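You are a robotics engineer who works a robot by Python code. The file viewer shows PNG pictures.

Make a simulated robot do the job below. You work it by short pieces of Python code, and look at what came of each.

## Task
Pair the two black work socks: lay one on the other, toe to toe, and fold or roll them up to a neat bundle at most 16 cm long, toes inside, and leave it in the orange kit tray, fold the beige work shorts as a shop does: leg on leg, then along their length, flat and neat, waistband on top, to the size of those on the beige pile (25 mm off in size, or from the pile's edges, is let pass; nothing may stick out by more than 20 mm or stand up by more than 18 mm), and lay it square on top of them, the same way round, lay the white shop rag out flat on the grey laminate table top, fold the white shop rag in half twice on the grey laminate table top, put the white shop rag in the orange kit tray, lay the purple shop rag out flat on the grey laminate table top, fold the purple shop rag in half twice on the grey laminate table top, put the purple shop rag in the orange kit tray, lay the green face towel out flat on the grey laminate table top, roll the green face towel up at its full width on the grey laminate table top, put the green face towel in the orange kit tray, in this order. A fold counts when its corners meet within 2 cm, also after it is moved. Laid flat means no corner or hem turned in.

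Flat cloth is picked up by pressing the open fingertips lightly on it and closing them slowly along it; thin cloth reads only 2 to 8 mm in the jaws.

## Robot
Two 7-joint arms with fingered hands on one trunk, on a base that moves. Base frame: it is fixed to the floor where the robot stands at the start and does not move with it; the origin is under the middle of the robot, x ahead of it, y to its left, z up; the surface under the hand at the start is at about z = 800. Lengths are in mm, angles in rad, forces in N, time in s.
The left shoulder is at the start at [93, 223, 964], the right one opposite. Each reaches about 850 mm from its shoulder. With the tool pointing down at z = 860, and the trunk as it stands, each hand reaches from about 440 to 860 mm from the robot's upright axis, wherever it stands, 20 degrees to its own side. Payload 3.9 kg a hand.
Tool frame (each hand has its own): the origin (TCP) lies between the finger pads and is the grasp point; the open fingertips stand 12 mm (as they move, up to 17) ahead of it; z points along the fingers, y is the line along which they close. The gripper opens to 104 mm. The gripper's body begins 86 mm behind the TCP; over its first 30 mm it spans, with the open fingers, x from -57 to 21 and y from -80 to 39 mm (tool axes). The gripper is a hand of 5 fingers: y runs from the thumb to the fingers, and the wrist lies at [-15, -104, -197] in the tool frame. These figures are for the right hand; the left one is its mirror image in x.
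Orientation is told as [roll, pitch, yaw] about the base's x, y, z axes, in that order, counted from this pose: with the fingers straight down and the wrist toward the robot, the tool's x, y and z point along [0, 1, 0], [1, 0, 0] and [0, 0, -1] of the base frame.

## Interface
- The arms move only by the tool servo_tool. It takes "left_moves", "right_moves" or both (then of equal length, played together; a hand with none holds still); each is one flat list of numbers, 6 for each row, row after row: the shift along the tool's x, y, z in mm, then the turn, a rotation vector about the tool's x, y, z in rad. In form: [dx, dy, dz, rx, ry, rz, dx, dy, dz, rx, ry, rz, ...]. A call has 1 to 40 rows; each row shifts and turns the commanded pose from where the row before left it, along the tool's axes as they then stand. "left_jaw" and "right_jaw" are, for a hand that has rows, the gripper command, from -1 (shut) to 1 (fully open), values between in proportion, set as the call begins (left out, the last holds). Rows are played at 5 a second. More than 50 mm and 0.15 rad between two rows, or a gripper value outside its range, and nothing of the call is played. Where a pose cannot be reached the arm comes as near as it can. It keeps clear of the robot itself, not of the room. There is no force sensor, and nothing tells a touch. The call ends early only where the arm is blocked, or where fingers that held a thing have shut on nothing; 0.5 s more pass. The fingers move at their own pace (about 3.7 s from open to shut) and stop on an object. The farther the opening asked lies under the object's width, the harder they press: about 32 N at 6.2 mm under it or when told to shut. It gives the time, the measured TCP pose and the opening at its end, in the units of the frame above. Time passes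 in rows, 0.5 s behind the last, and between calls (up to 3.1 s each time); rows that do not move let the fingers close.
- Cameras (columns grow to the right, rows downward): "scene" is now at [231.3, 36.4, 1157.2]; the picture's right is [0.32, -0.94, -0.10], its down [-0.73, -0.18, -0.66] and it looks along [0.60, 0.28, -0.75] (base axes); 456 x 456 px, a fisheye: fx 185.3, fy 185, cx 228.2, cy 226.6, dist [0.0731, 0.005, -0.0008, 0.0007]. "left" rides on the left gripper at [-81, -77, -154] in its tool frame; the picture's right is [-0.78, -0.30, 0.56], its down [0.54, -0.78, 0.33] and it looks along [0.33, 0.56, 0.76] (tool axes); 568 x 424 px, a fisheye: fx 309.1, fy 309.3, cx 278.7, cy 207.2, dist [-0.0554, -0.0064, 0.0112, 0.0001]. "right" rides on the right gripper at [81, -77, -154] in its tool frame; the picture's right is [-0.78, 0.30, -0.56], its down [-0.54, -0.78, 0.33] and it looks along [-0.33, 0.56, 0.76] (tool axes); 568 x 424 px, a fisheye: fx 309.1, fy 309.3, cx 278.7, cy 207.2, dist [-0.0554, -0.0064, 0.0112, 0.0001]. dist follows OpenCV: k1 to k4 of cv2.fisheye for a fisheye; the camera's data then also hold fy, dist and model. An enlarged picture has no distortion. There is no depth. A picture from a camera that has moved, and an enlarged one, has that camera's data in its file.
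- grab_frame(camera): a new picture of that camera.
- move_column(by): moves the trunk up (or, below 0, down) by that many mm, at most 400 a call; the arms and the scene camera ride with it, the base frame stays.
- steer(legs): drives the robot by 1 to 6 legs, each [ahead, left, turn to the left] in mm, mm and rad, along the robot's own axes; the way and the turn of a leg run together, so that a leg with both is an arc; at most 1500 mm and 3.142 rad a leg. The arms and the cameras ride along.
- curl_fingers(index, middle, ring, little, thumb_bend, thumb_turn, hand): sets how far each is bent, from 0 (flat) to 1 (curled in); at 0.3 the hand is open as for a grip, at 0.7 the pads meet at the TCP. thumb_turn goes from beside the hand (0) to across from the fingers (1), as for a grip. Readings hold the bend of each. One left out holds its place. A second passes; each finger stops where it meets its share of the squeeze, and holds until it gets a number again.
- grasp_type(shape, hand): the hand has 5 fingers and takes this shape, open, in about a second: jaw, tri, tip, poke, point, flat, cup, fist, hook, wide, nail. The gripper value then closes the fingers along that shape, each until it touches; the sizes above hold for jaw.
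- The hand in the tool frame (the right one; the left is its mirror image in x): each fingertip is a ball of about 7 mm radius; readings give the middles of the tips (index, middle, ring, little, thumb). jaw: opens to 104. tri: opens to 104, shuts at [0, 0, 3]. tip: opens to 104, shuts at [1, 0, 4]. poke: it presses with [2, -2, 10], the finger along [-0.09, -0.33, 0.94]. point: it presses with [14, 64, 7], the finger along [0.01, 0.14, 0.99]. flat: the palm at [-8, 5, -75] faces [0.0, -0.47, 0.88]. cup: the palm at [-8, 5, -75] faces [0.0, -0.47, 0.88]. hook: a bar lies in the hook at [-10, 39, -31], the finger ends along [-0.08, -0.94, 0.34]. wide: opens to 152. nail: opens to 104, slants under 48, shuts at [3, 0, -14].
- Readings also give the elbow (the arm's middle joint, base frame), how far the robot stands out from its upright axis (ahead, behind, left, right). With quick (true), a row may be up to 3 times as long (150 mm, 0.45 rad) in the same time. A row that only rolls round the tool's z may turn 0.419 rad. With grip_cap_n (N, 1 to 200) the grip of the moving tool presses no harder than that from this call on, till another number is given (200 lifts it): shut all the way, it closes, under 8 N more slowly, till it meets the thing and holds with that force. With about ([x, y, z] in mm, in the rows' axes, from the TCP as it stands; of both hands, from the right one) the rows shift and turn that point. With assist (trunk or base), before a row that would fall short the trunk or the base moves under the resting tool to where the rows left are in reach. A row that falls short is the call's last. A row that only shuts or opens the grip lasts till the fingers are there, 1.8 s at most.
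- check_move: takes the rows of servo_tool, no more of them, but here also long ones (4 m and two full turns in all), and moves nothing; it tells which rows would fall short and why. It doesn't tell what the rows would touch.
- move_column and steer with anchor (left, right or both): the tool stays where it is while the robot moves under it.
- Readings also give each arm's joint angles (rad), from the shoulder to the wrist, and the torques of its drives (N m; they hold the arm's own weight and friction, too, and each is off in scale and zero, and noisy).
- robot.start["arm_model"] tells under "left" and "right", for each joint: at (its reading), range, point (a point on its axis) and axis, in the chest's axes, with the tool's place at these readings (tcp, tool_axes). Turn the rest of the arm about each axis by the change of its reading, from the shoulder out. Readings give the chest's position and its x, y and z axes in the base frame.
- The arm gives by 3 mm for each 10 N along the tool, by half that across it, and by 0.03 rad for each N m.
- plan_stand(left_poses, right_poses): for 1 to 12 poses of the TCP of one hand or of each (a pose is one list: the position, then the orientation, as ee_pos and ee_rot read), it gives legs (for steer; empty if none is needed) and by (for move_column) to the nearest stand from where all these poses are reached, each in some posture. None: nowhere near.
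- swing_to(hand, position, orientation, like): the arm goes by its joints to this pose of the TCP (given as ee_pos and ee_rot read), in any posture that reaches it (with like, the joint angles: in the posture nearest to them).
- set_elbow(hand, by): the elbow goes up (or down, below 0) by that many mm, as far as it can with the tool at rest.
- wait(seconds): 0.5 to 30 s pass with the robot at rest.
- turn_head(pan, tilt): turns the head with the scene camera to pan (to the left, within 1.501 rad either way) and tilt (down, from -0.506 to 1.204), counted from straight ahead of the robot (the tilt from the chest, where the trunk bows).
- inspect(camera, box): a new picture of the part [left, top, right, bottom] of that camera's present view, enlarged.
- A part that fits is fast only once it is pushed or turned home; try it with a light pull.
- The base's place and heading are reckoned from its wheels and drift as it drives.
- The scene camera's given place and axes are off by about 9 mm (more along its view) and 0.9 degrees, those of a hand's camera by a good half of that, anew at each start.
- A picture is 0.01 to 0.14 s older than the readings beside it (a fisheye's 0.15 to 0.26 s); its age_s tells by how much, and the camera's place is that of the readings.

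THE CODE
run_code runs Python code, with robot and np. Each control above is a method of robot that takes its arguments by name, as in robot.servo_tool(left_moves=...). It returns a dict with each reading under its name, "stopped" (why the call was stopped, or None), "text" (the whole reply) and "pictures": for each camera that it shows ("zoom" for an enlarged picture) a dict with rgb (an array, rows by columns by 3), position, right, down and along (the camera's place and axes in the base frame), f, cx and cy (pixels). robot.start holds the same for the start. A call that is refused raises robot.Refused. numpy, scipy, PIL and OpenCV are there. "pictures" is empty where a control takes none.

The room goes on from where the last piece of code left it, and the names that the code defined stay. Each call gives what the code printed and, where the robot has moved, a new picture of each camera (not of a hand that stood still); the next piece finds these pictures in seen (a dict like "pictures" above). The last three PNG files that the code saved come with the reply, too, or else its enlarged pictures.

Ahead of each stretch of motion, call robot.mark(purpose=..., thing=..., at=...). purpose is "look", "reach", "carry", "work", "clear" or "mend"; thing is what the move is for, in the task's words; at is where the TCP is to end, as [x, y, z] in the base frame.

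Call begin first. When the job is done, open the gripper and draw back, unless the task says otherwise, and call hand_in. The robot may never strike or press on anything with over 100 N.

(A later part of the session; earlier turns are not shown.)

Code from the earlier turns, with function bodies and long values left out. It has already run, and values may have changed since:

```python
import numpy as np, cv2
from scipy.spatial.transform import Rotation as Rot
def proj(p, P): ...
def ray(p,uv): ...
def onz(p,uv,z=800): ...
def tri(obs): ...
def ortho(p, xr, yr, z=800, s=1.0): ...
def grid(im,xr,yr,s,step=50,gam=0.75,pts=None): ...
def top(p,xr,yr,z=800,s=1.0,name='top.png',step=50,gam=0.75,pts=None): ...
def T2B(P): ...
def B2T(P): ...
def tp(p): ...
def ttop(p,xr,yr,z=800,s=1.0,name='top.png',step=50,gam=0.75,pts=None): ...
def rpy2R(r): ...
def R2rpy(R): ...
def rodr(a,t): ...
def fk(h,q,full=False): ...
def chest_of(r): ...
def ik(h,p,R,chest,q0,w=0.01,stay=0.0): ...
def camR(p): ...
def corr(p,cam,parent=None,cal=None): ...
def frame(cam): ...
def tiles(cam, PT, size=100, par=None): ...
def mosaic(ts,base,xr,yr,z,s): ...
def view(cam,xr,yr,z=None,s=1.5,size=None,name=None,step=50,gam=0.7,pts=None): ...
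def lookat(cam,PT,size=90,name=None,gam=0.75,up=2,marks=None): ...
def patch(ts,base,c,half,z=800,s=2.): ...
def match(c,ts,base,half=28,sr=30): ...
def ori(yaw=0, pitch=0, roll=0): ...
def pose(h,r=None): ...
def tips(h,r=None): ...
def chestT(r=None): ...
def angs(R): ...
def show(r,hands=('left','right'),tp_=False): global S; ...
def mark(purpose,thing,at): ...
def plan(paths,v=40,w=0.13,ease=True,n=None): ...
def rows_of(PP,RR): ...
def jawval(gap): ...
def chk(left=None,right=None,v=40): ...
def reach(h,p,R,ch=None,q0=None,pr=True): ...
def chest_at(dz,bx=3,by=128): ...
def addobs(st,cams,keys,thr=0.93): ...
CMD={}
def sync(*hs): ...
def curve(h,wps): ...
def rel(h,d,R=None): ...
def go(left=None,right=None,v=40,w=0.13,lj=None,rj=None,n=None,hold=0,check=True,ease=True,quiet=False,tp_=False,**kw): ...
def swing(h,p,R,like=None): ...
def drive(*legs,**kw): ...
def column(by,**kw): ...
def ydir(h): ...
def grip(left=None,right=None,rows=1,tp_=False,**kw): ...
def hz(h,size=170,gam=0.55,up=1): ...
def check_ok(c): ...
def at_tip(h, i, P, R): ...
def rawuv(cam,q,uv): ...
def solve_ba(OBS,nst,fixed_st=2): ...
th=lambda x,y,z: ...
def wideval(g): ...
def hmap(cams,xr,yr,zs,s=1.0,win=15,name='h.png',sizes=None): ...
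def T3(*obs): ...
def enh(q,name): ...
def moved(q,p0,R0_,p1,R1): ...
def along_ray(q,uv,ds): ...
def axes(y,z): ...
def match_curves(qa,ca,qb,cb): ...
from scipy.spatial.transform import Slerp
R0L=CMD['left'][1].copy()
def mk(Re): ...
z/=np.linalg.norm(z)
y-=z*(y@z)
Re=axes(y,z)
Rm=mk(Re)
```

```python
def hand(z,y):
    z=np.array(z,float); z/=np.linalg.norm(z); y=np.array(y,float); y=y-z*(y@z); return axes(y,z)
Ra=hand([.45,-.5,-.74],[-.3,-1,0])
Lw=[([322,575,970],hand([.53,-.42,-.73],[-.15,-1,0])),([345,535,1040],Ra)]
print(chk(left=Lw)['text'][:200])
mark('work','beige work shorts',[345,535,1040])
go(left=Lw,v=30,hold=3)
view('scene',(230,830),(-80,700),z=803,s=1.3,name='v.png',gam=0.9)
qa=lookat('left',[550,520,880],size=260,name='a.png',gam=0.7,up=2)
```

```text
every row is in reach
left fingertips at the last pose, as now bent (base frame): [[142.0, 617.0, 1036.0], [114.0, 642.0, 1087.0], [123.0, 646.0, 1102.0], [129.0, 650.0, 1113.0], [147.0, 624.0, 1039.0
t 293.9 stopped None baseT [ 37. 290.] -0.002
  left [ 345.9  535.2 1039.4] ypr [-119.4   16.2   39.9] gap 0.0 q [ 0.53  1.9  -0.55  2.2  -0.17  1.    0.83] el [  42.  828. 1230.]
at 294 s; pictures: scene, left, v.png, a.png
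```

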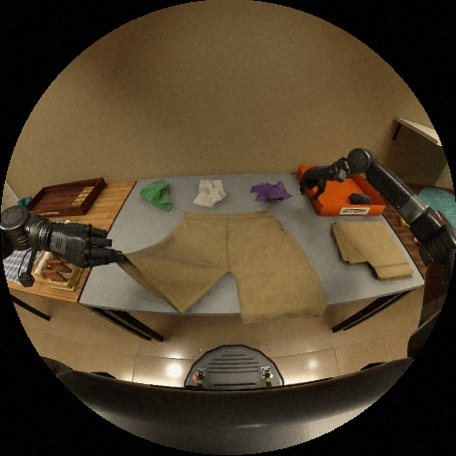

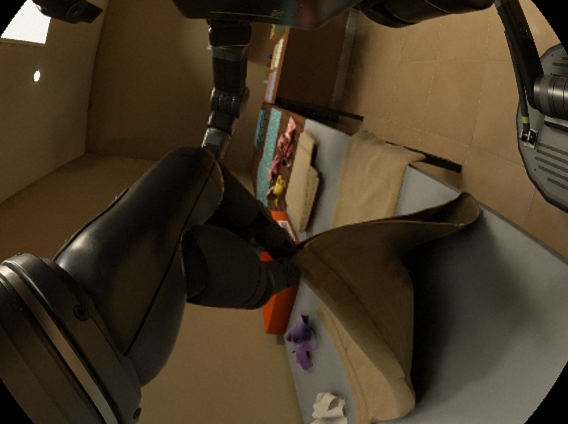

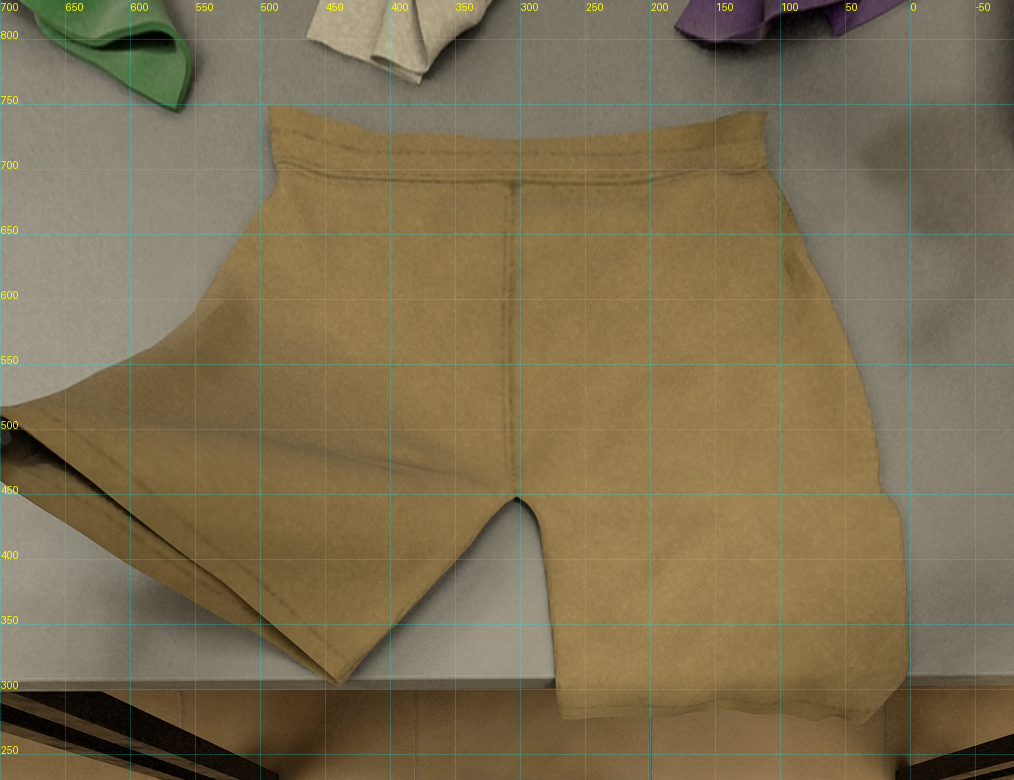

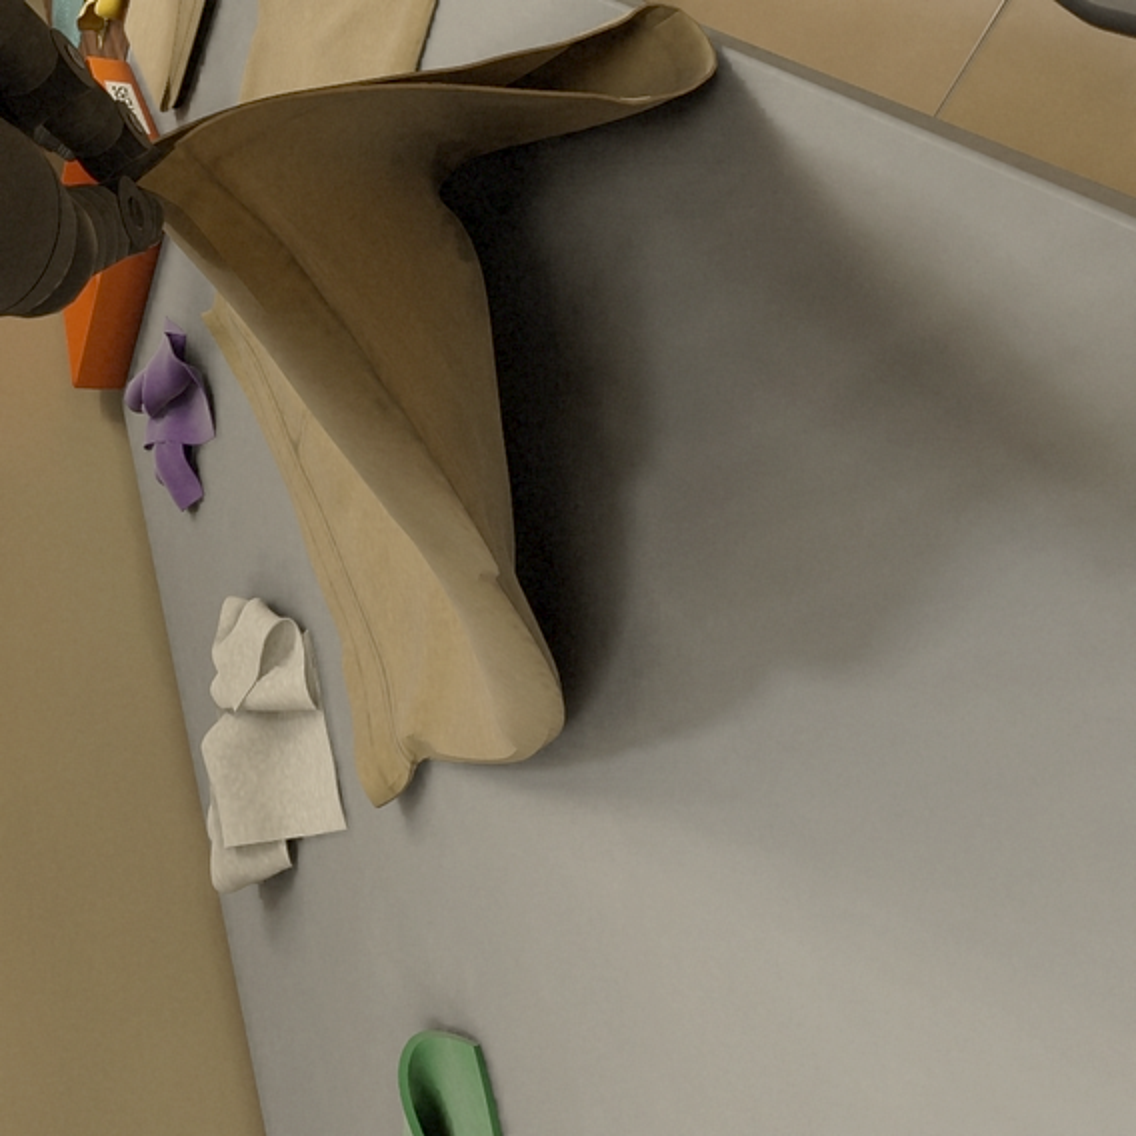

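```python
Rb=hand([.72,-.25,-.62],[0,-1,0])
Lw=[([328,562,965],hand([.53,-.42,-.73],[-.15,-1,0])),([310,590,885],hand([.62,-.33,-.7],[0,-1,0])),([298,604,818],Rb)]
mark('work','beige work shorts',[298,604,818])
go(left=Lw,v=25,hold=3)
view('scene',(230,830),(-80,700),z=803,s=1.3,name='v.png',gam=0.9)
qa=lookat('left',[450,540,810],size=220,name='a.png',gam=0.7,up=2)
```

```text
t 297.0 stopped None baseT [ 37. 290.] -0.002
  left [298.6 603.7 816.6] ypr [-101.3    9.3   50.2] gap 0.0 q [ 0.81  1.83 -1.75  2.16  0.25  0.6  -0.47] el [  23.  836. 1180.]
at 297 s; pictures: scene, left, v.png, a.png
```

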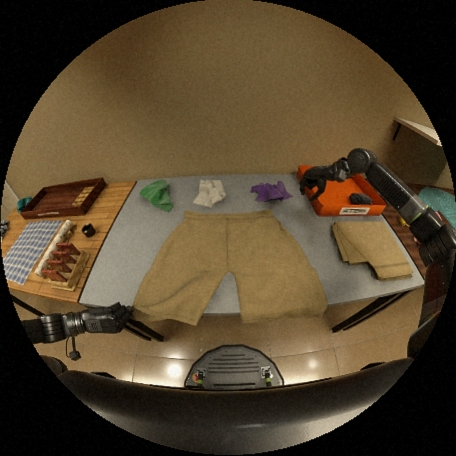

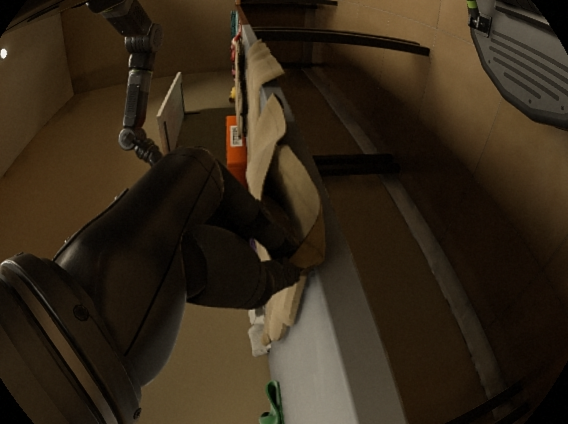

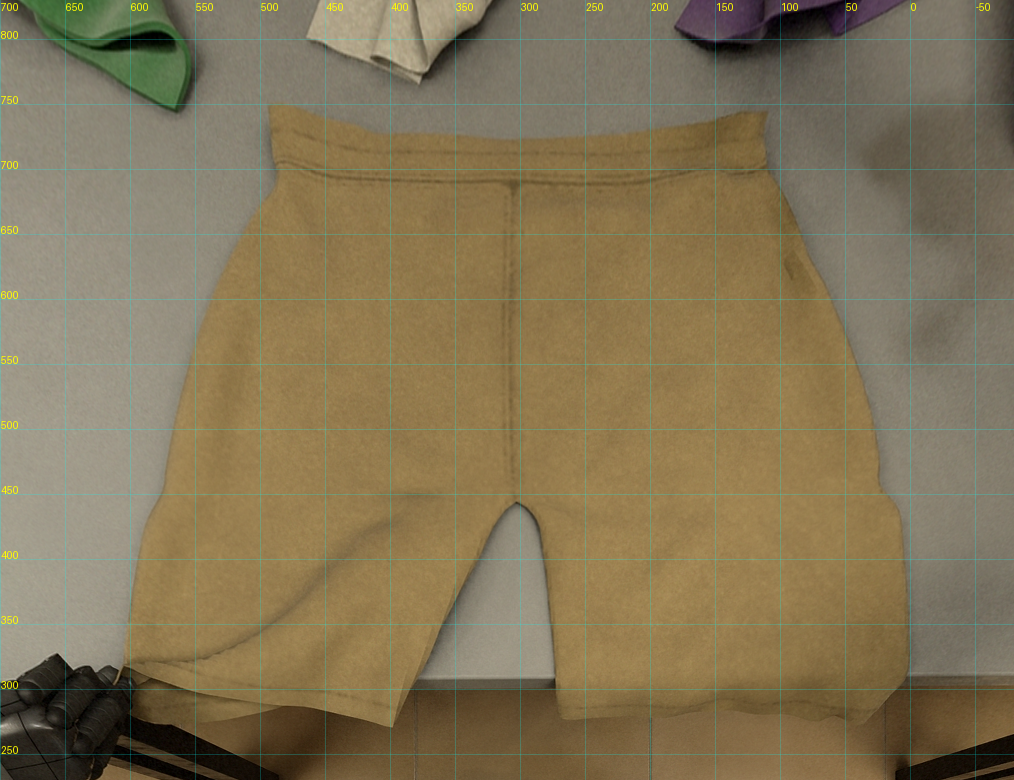

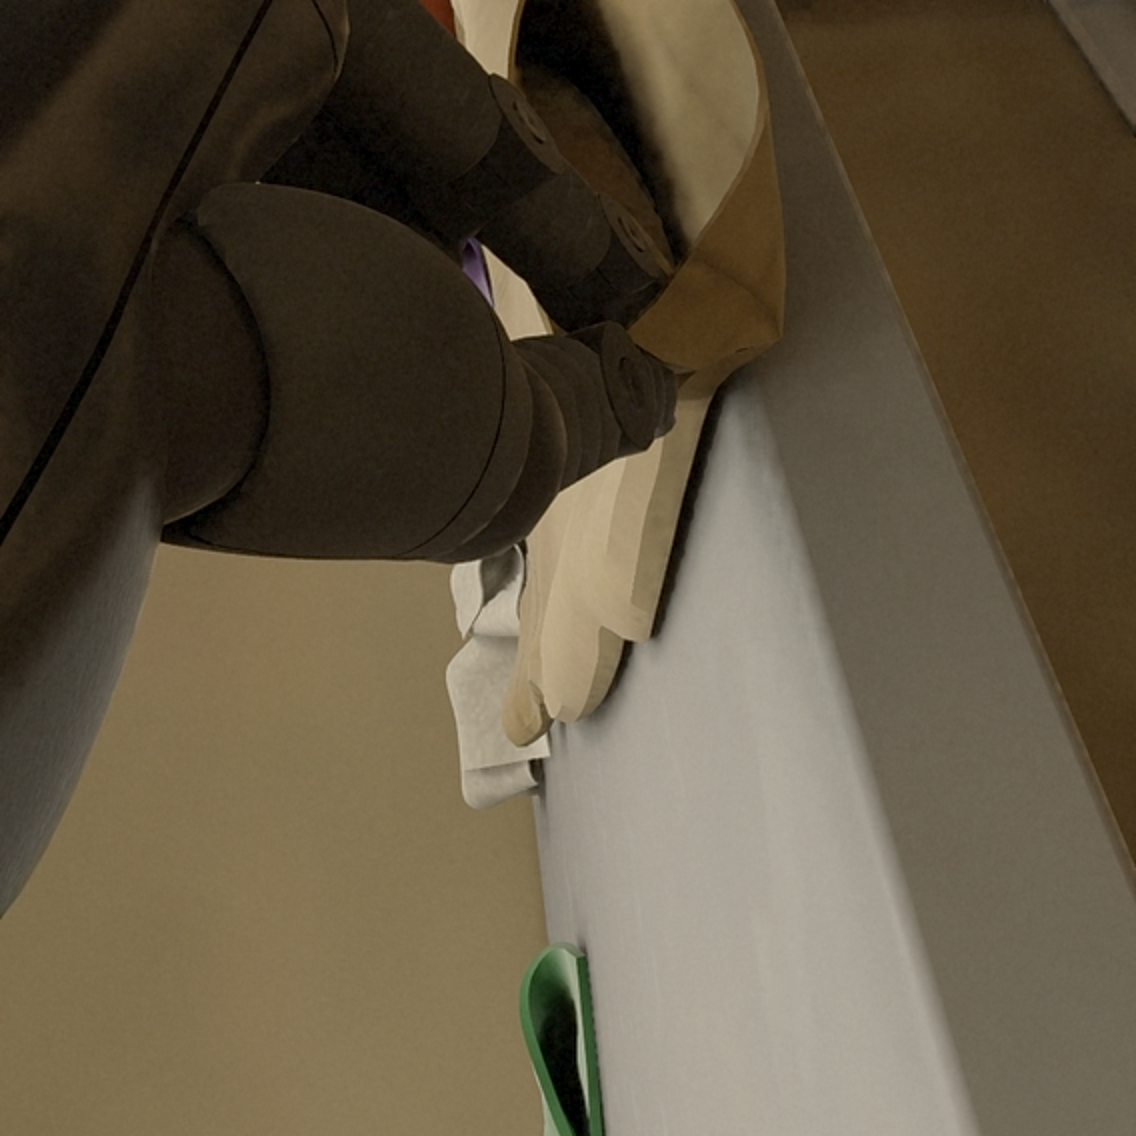

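```python
qa=lookat('left',[290,430,810],size=150,name='a.png',gam=0.6,up=2)
qb=lookat('scene',[330,460,810],size=100,name='b.png',gam=0.8,up=2); enh(qb,'b.png')
qc=lookat('right',[330,430,810],size=200,name='c.png',gam=0.8,up=2)
```

```text
at 297 s; pictures: a.png, b.png, c.png
```

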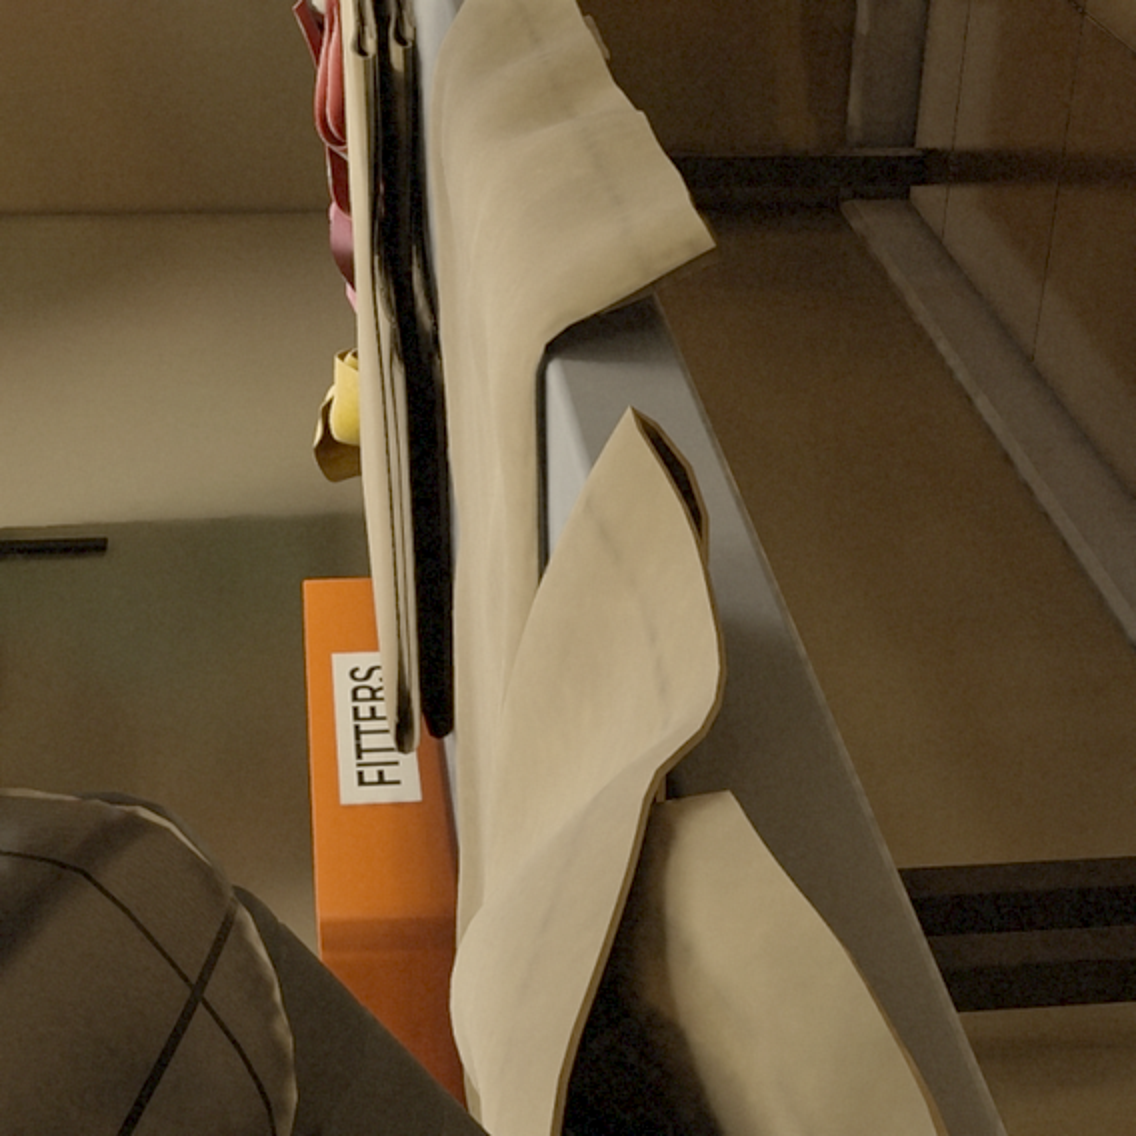

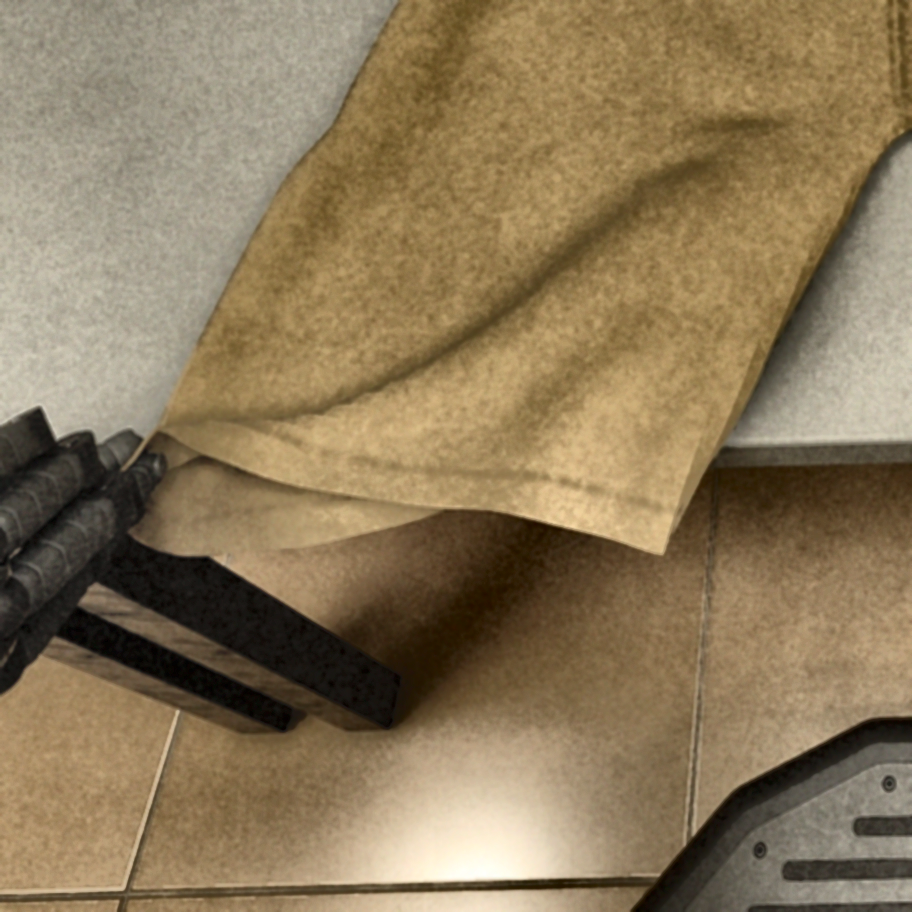

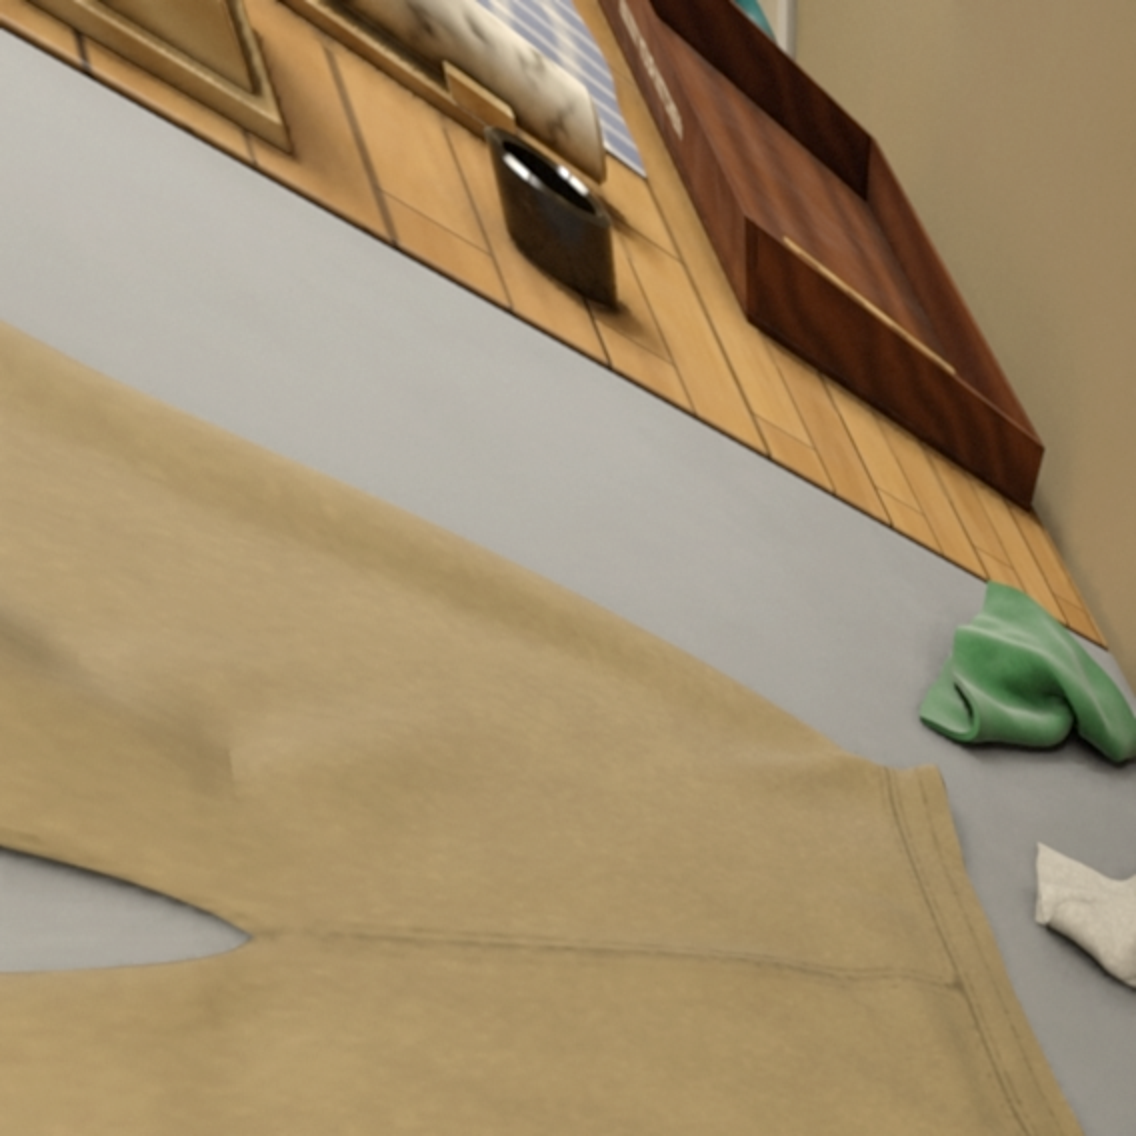

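```python
Ra=hand([.5,-.38,-.78],[-.3,-1,0])
Lw=[([312,575,895],hand([.62,-.33,-.7],[0,-1,0])),([340,510,990],hand([.55,-.38,-.74],[-.15,-1,0])),([372,420,1040],Ra)]
print(chk(left=Lw)['text'][:200])
mark('work','beige work shorts',[372,420,1040])
go(left=Lw,v=38,hold=3)
view('scene',(230,830),(-80,700),z=803,s=1.3,name='v.png',gam=0.9)
qa=lookat('left',[400,420,850],size=330,name='a.png',gam=0.7,up=2)
```

```text
every row is in reach
left fingertips at the last pose, as now bent (base frame): [[207.0, 518.0, 1036.0], [178.0, 536.0, 1090.0], [187.0, 539.0, 1105.0], [193.0, 542.0, 1117.0], [211.0, 525.0, 1039.0
t 300.6 stopped None baseT [ 37. 290.] -0.002
  left [ 371.9  420.3 1039. ] ypr [-114.6    9.9   37.9] gap 0.0 q [-0.26  2.05  0.34  2.38 -0.24  0.47  1.12] el [ 137.  803. 1279.]
at 301 s; pictures: scene, left, v.png, a.png
```

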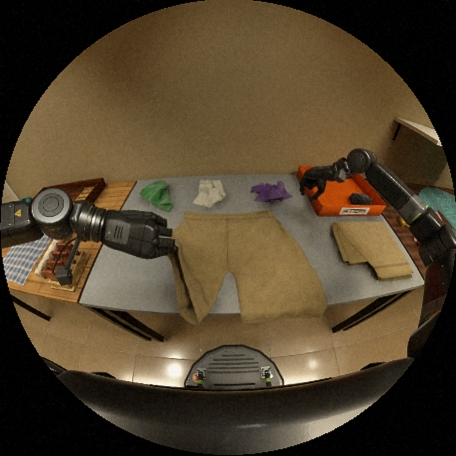

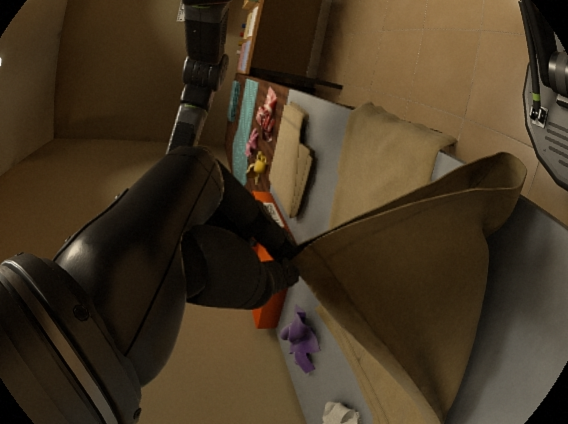

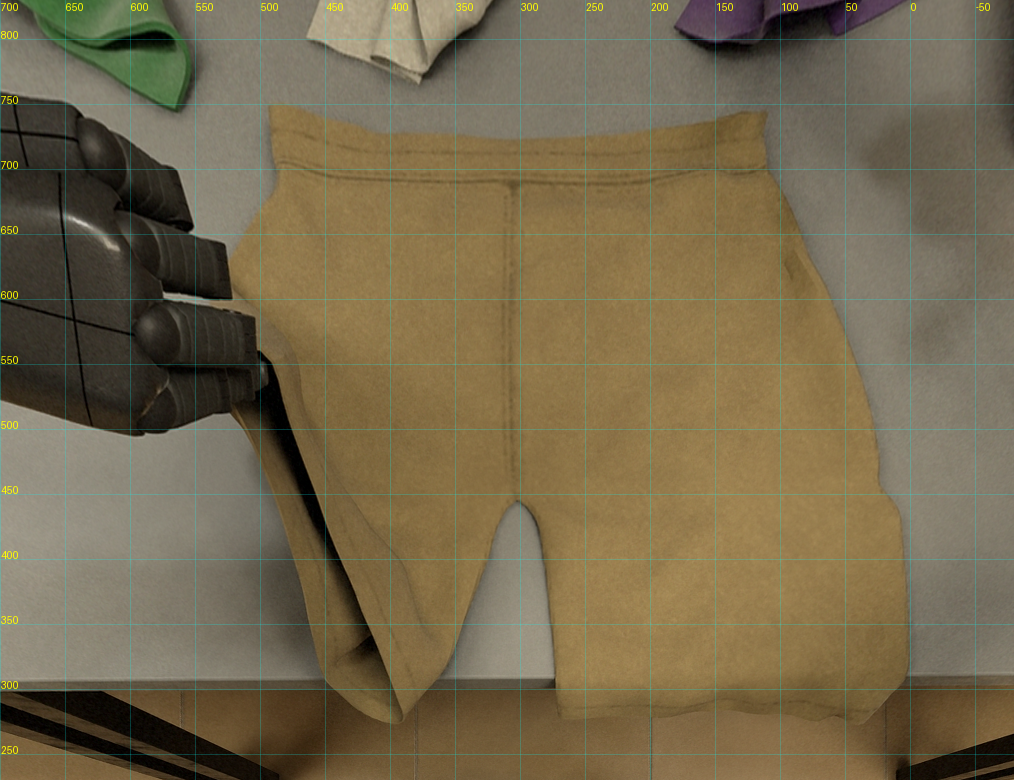

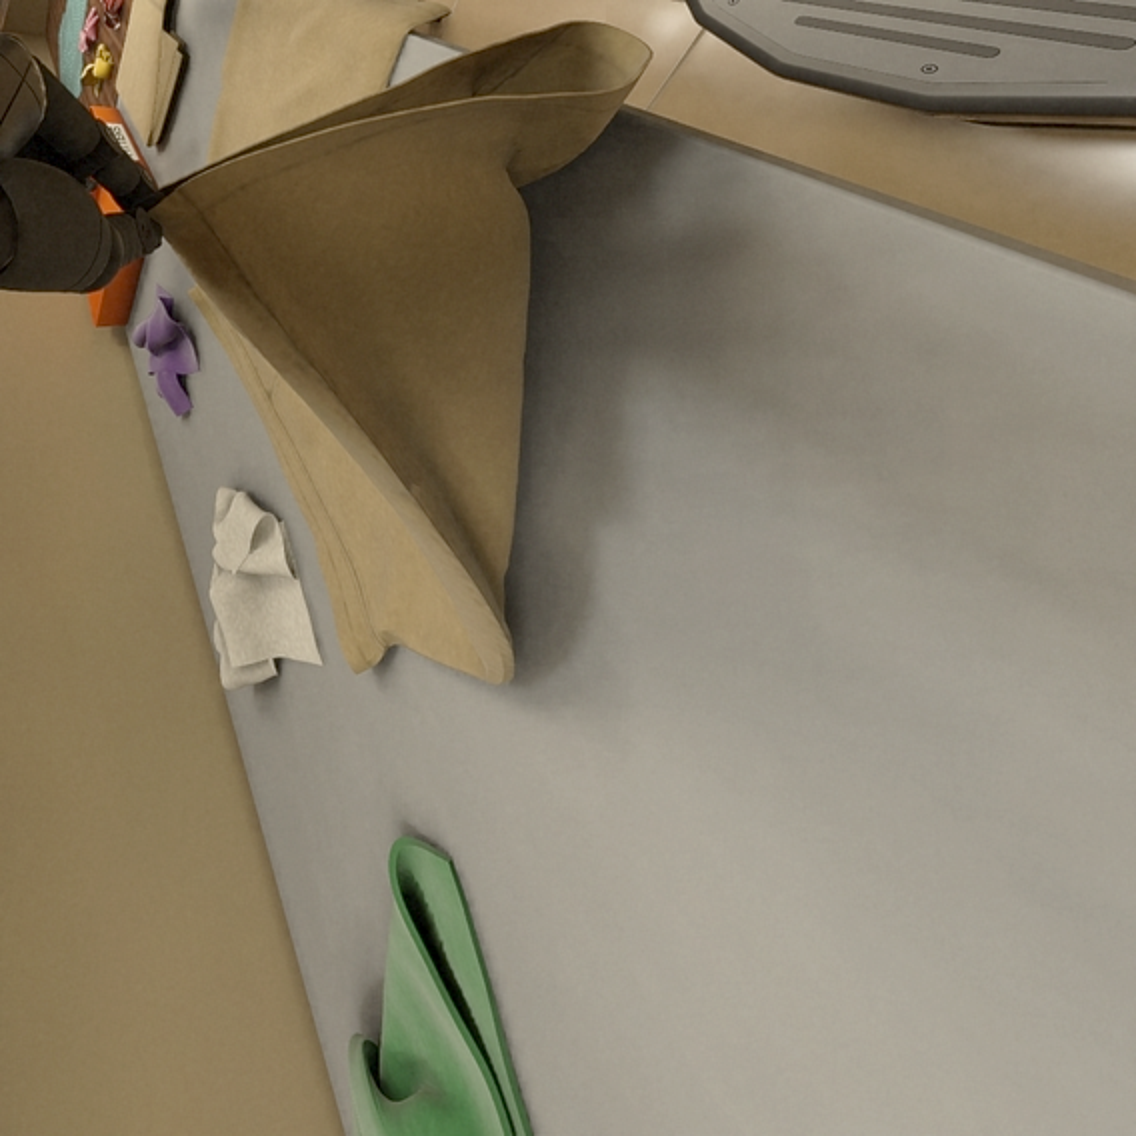

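```python
print(qa['position'].round())
for uv in [(650,55),(590,22),(540,38),(490,92),(615,90),(520,185),(530,215)]:
    print(uv,[onz(qa,uv,z).round()[:2] for z in (803,830,860)])
qa=lookat('left',[310,400,830],size=130,name='a.png',gam=0.6,up=2)
qb=lookat('scene',[310,400,840],size=76,name='b.png',gam=0.8,up=2); enh(qb,'b.png')
```

```text
[ 265.  567. 1103.]
(650, 55) [array([279., 416.]), array([277., 430.]), array([276., 445.])]
(590, 22) [array([270., 385.]), array([270., 401.]), array([269., 420.])]
(540, 38) [array([285., 366.]), array([283., 384.]), array([281., 404.])]
(490, 92) [array([323., 356.]), array([317., 375.]), array([312., 396.])]
(615, 90) [array([298., 412.]), array([295., 426.]), array([292., 441.])]
(520, 185) [array([364., 398.]), array([355., 414.]), array([345., 430.])]
(530, 215) [array([376., 411.]), array([366., 425.]), array([355., 441.])]
at 301 s; pictures: a.png, b.png
```

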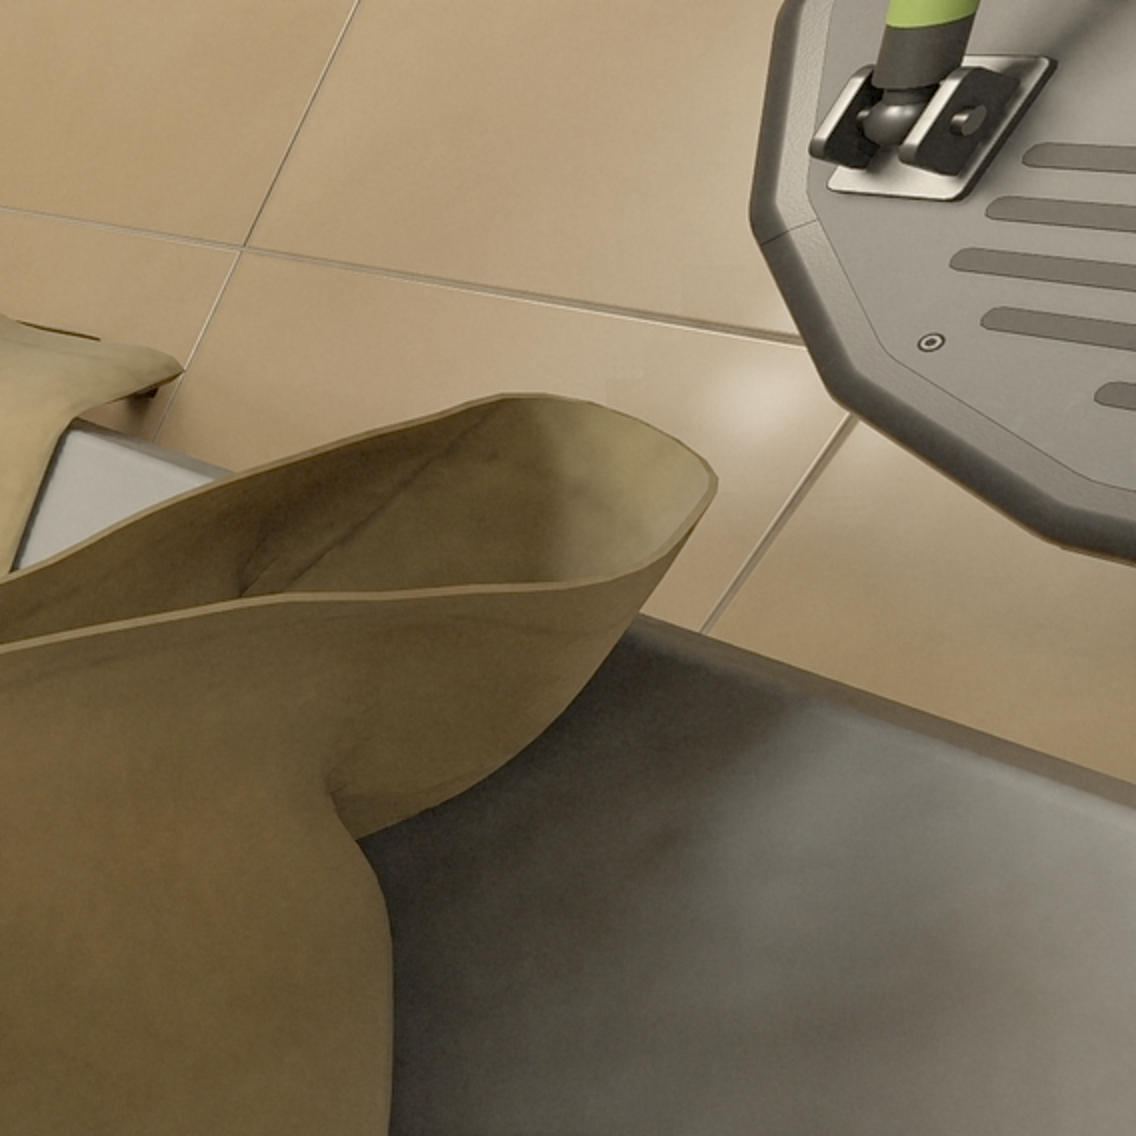

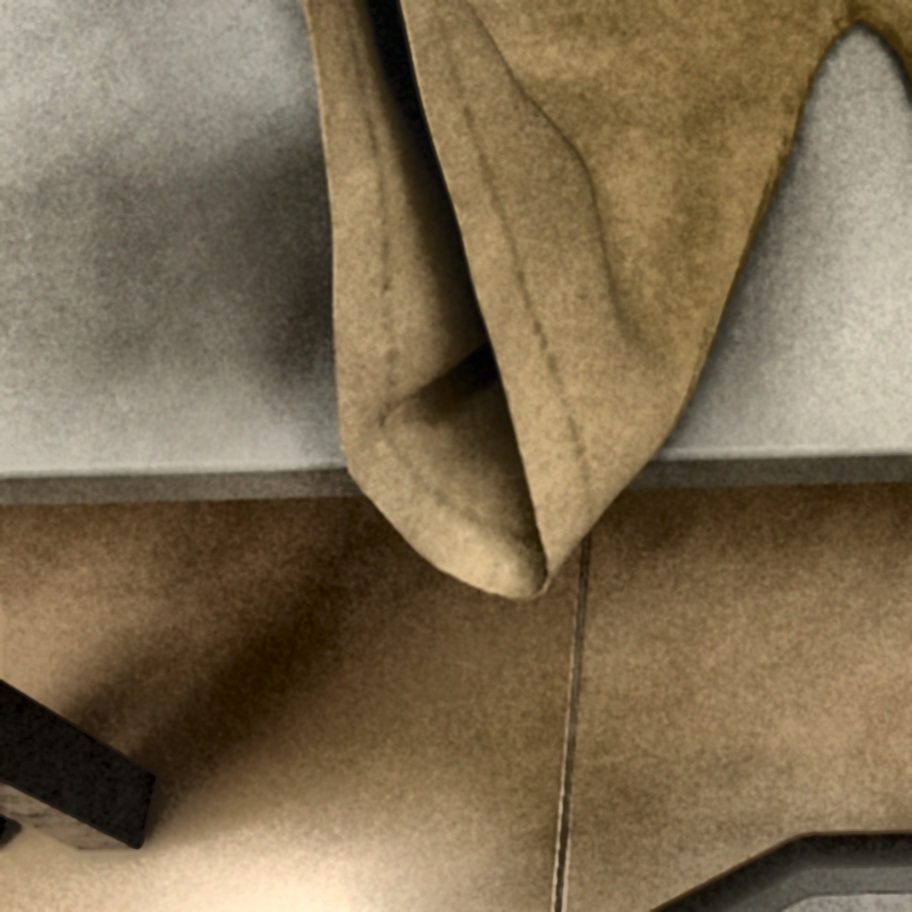

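```python
Ra=hand([.55,-.25,-.8],[-.3,-1,0])
Lw=[([392,335,1062],Ra)]
print(chk(left=Lw)['text'][:200])
mark('work','beige work shorts',[392,335,1062])
go(left=Lw,v=30,hold=3)
view('scene',(230,830),(-80,700),z=803,s=1.3,name='v.png',gam=0.9)
qa=lookat('left',[380,380,850],size=330,name='a.png',gam=0.7,up=2)
```

```text
every row is in reach
left fingertips at the last pose, as now bent (base frame): [[254.0, 446.0, 1057.0], [226.0, 455.0, 1113.0], [234.0, 457.0, 1128.0], [240.0, 459.0, 1140.0], [259.0, 453.0, 1062.0
t 302.8 stopped None baseT [ 37. 290.] -0.002
  left [ 392.1  334.6 1061.8] ypr [-109.4    3.6   37. ] gap 0.0 q [-0.37  2.48  0.62  2.37 -0.04  0.16  1.29] el [ 195.  707. 1370.]
at 304 s; pictures: scene, left, v.png, a.png
```

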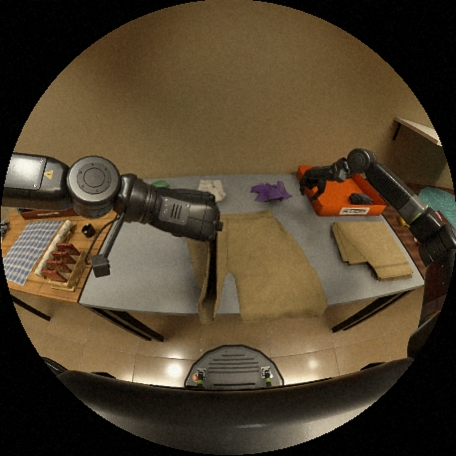

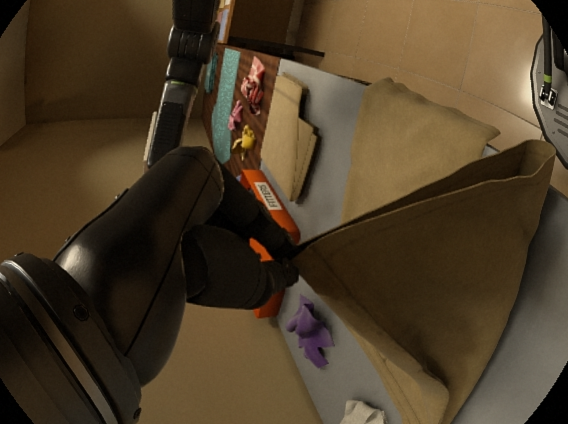

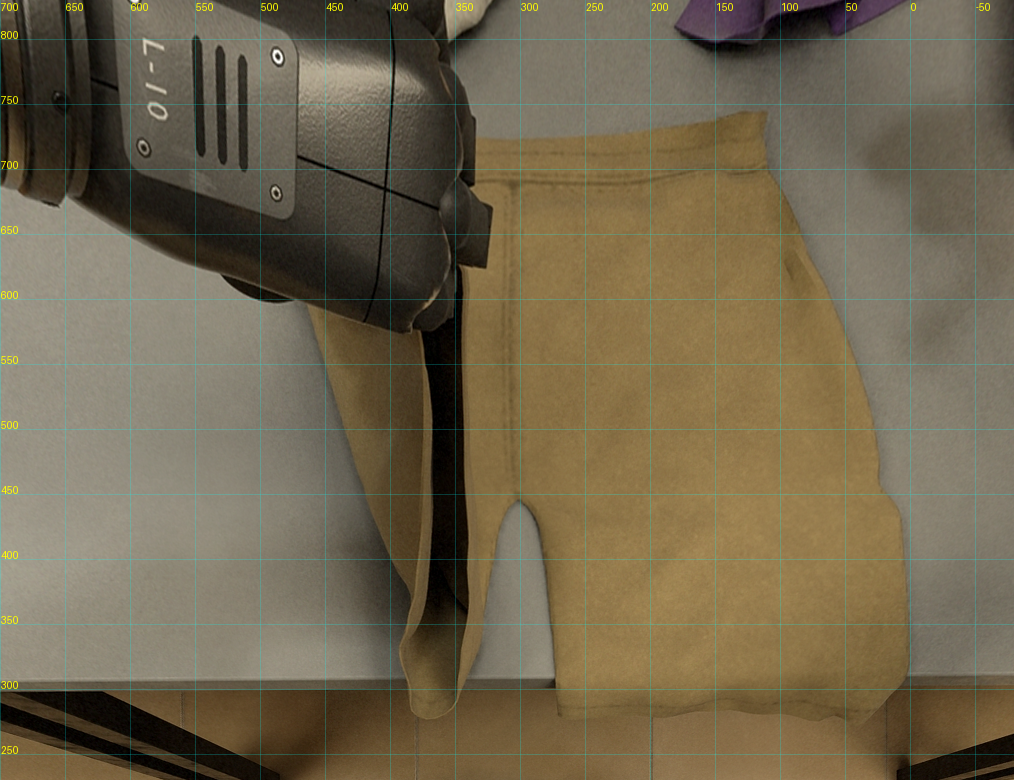

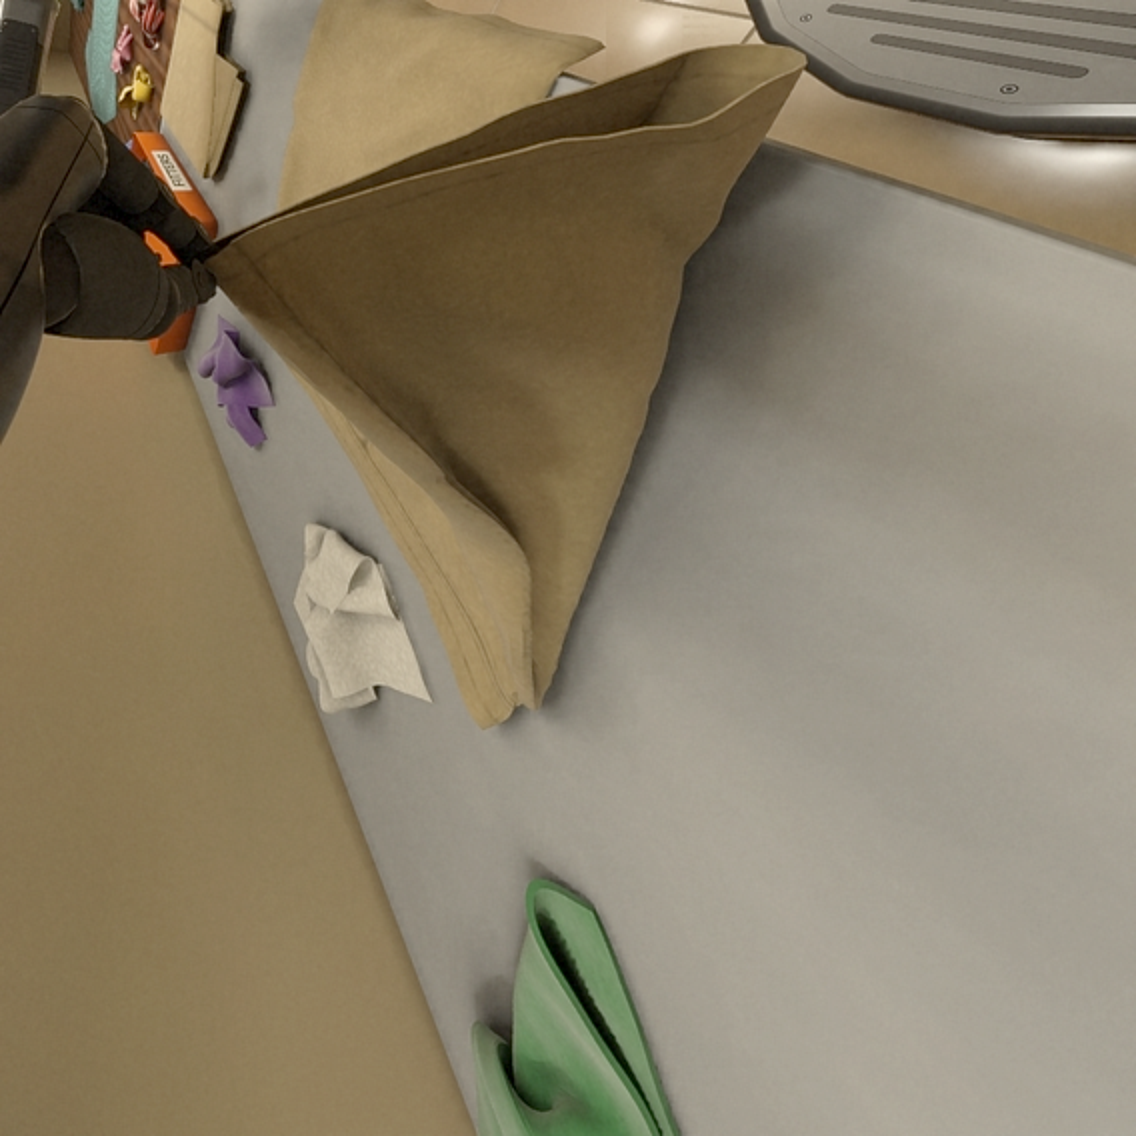

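```python
Rb=hand([.72,-.25,-.62],[0,-1,0])
Lw=[([402,288,1064],hand([.55,-.2,-.8],[-.3,-1,0])),([383,345,1040],hand([.55,-.27,-.8],[-.3,-1,0])),([353,460,985],hand([.55,-.38,-.74],[-.2,-1,0])),([325,535,915],hand([.62,-.33,-.7],[-.1,-1,0])),([305,578,860],hand([.68,-.28,-.65],[0,-1,0])),([295,603,817],Rb)]
print(chk(left=Lw)['text'][:300])
mark('work','beige work shorts',[295,603,817])
go(left=Lw,v=28,hold=3)
view('scene',(230,830),(-80,700),z=803,s=1.3,name='v.png',gam=0.9)
qa=lookat('left',[330,480,810],size=240,name='a.png',gam=0.6,up=2)
```

```text
every row is in reach
left fingertips at the last pose, as now bent (base frame): [[74.0, 665.0, 812.0], [32.0, 672.0, 859.0], [36.0, 676.0, 875.0], [38.0, 680.0, 888.0], [77.0, 672.0, 817.0]]
t 309.9 stopped None baseT [ 37. 290.] -0.002
  left [296.2 603.2 816.6] ypr [-101.6    9.6   50.3] gap 0.0 q [-0.85  0.68  0.63  2.16 -1.1   1.08  0.73] el [-117.  731.  973.]
at 310 s; pictures: scene, left, v.png, a.png
```

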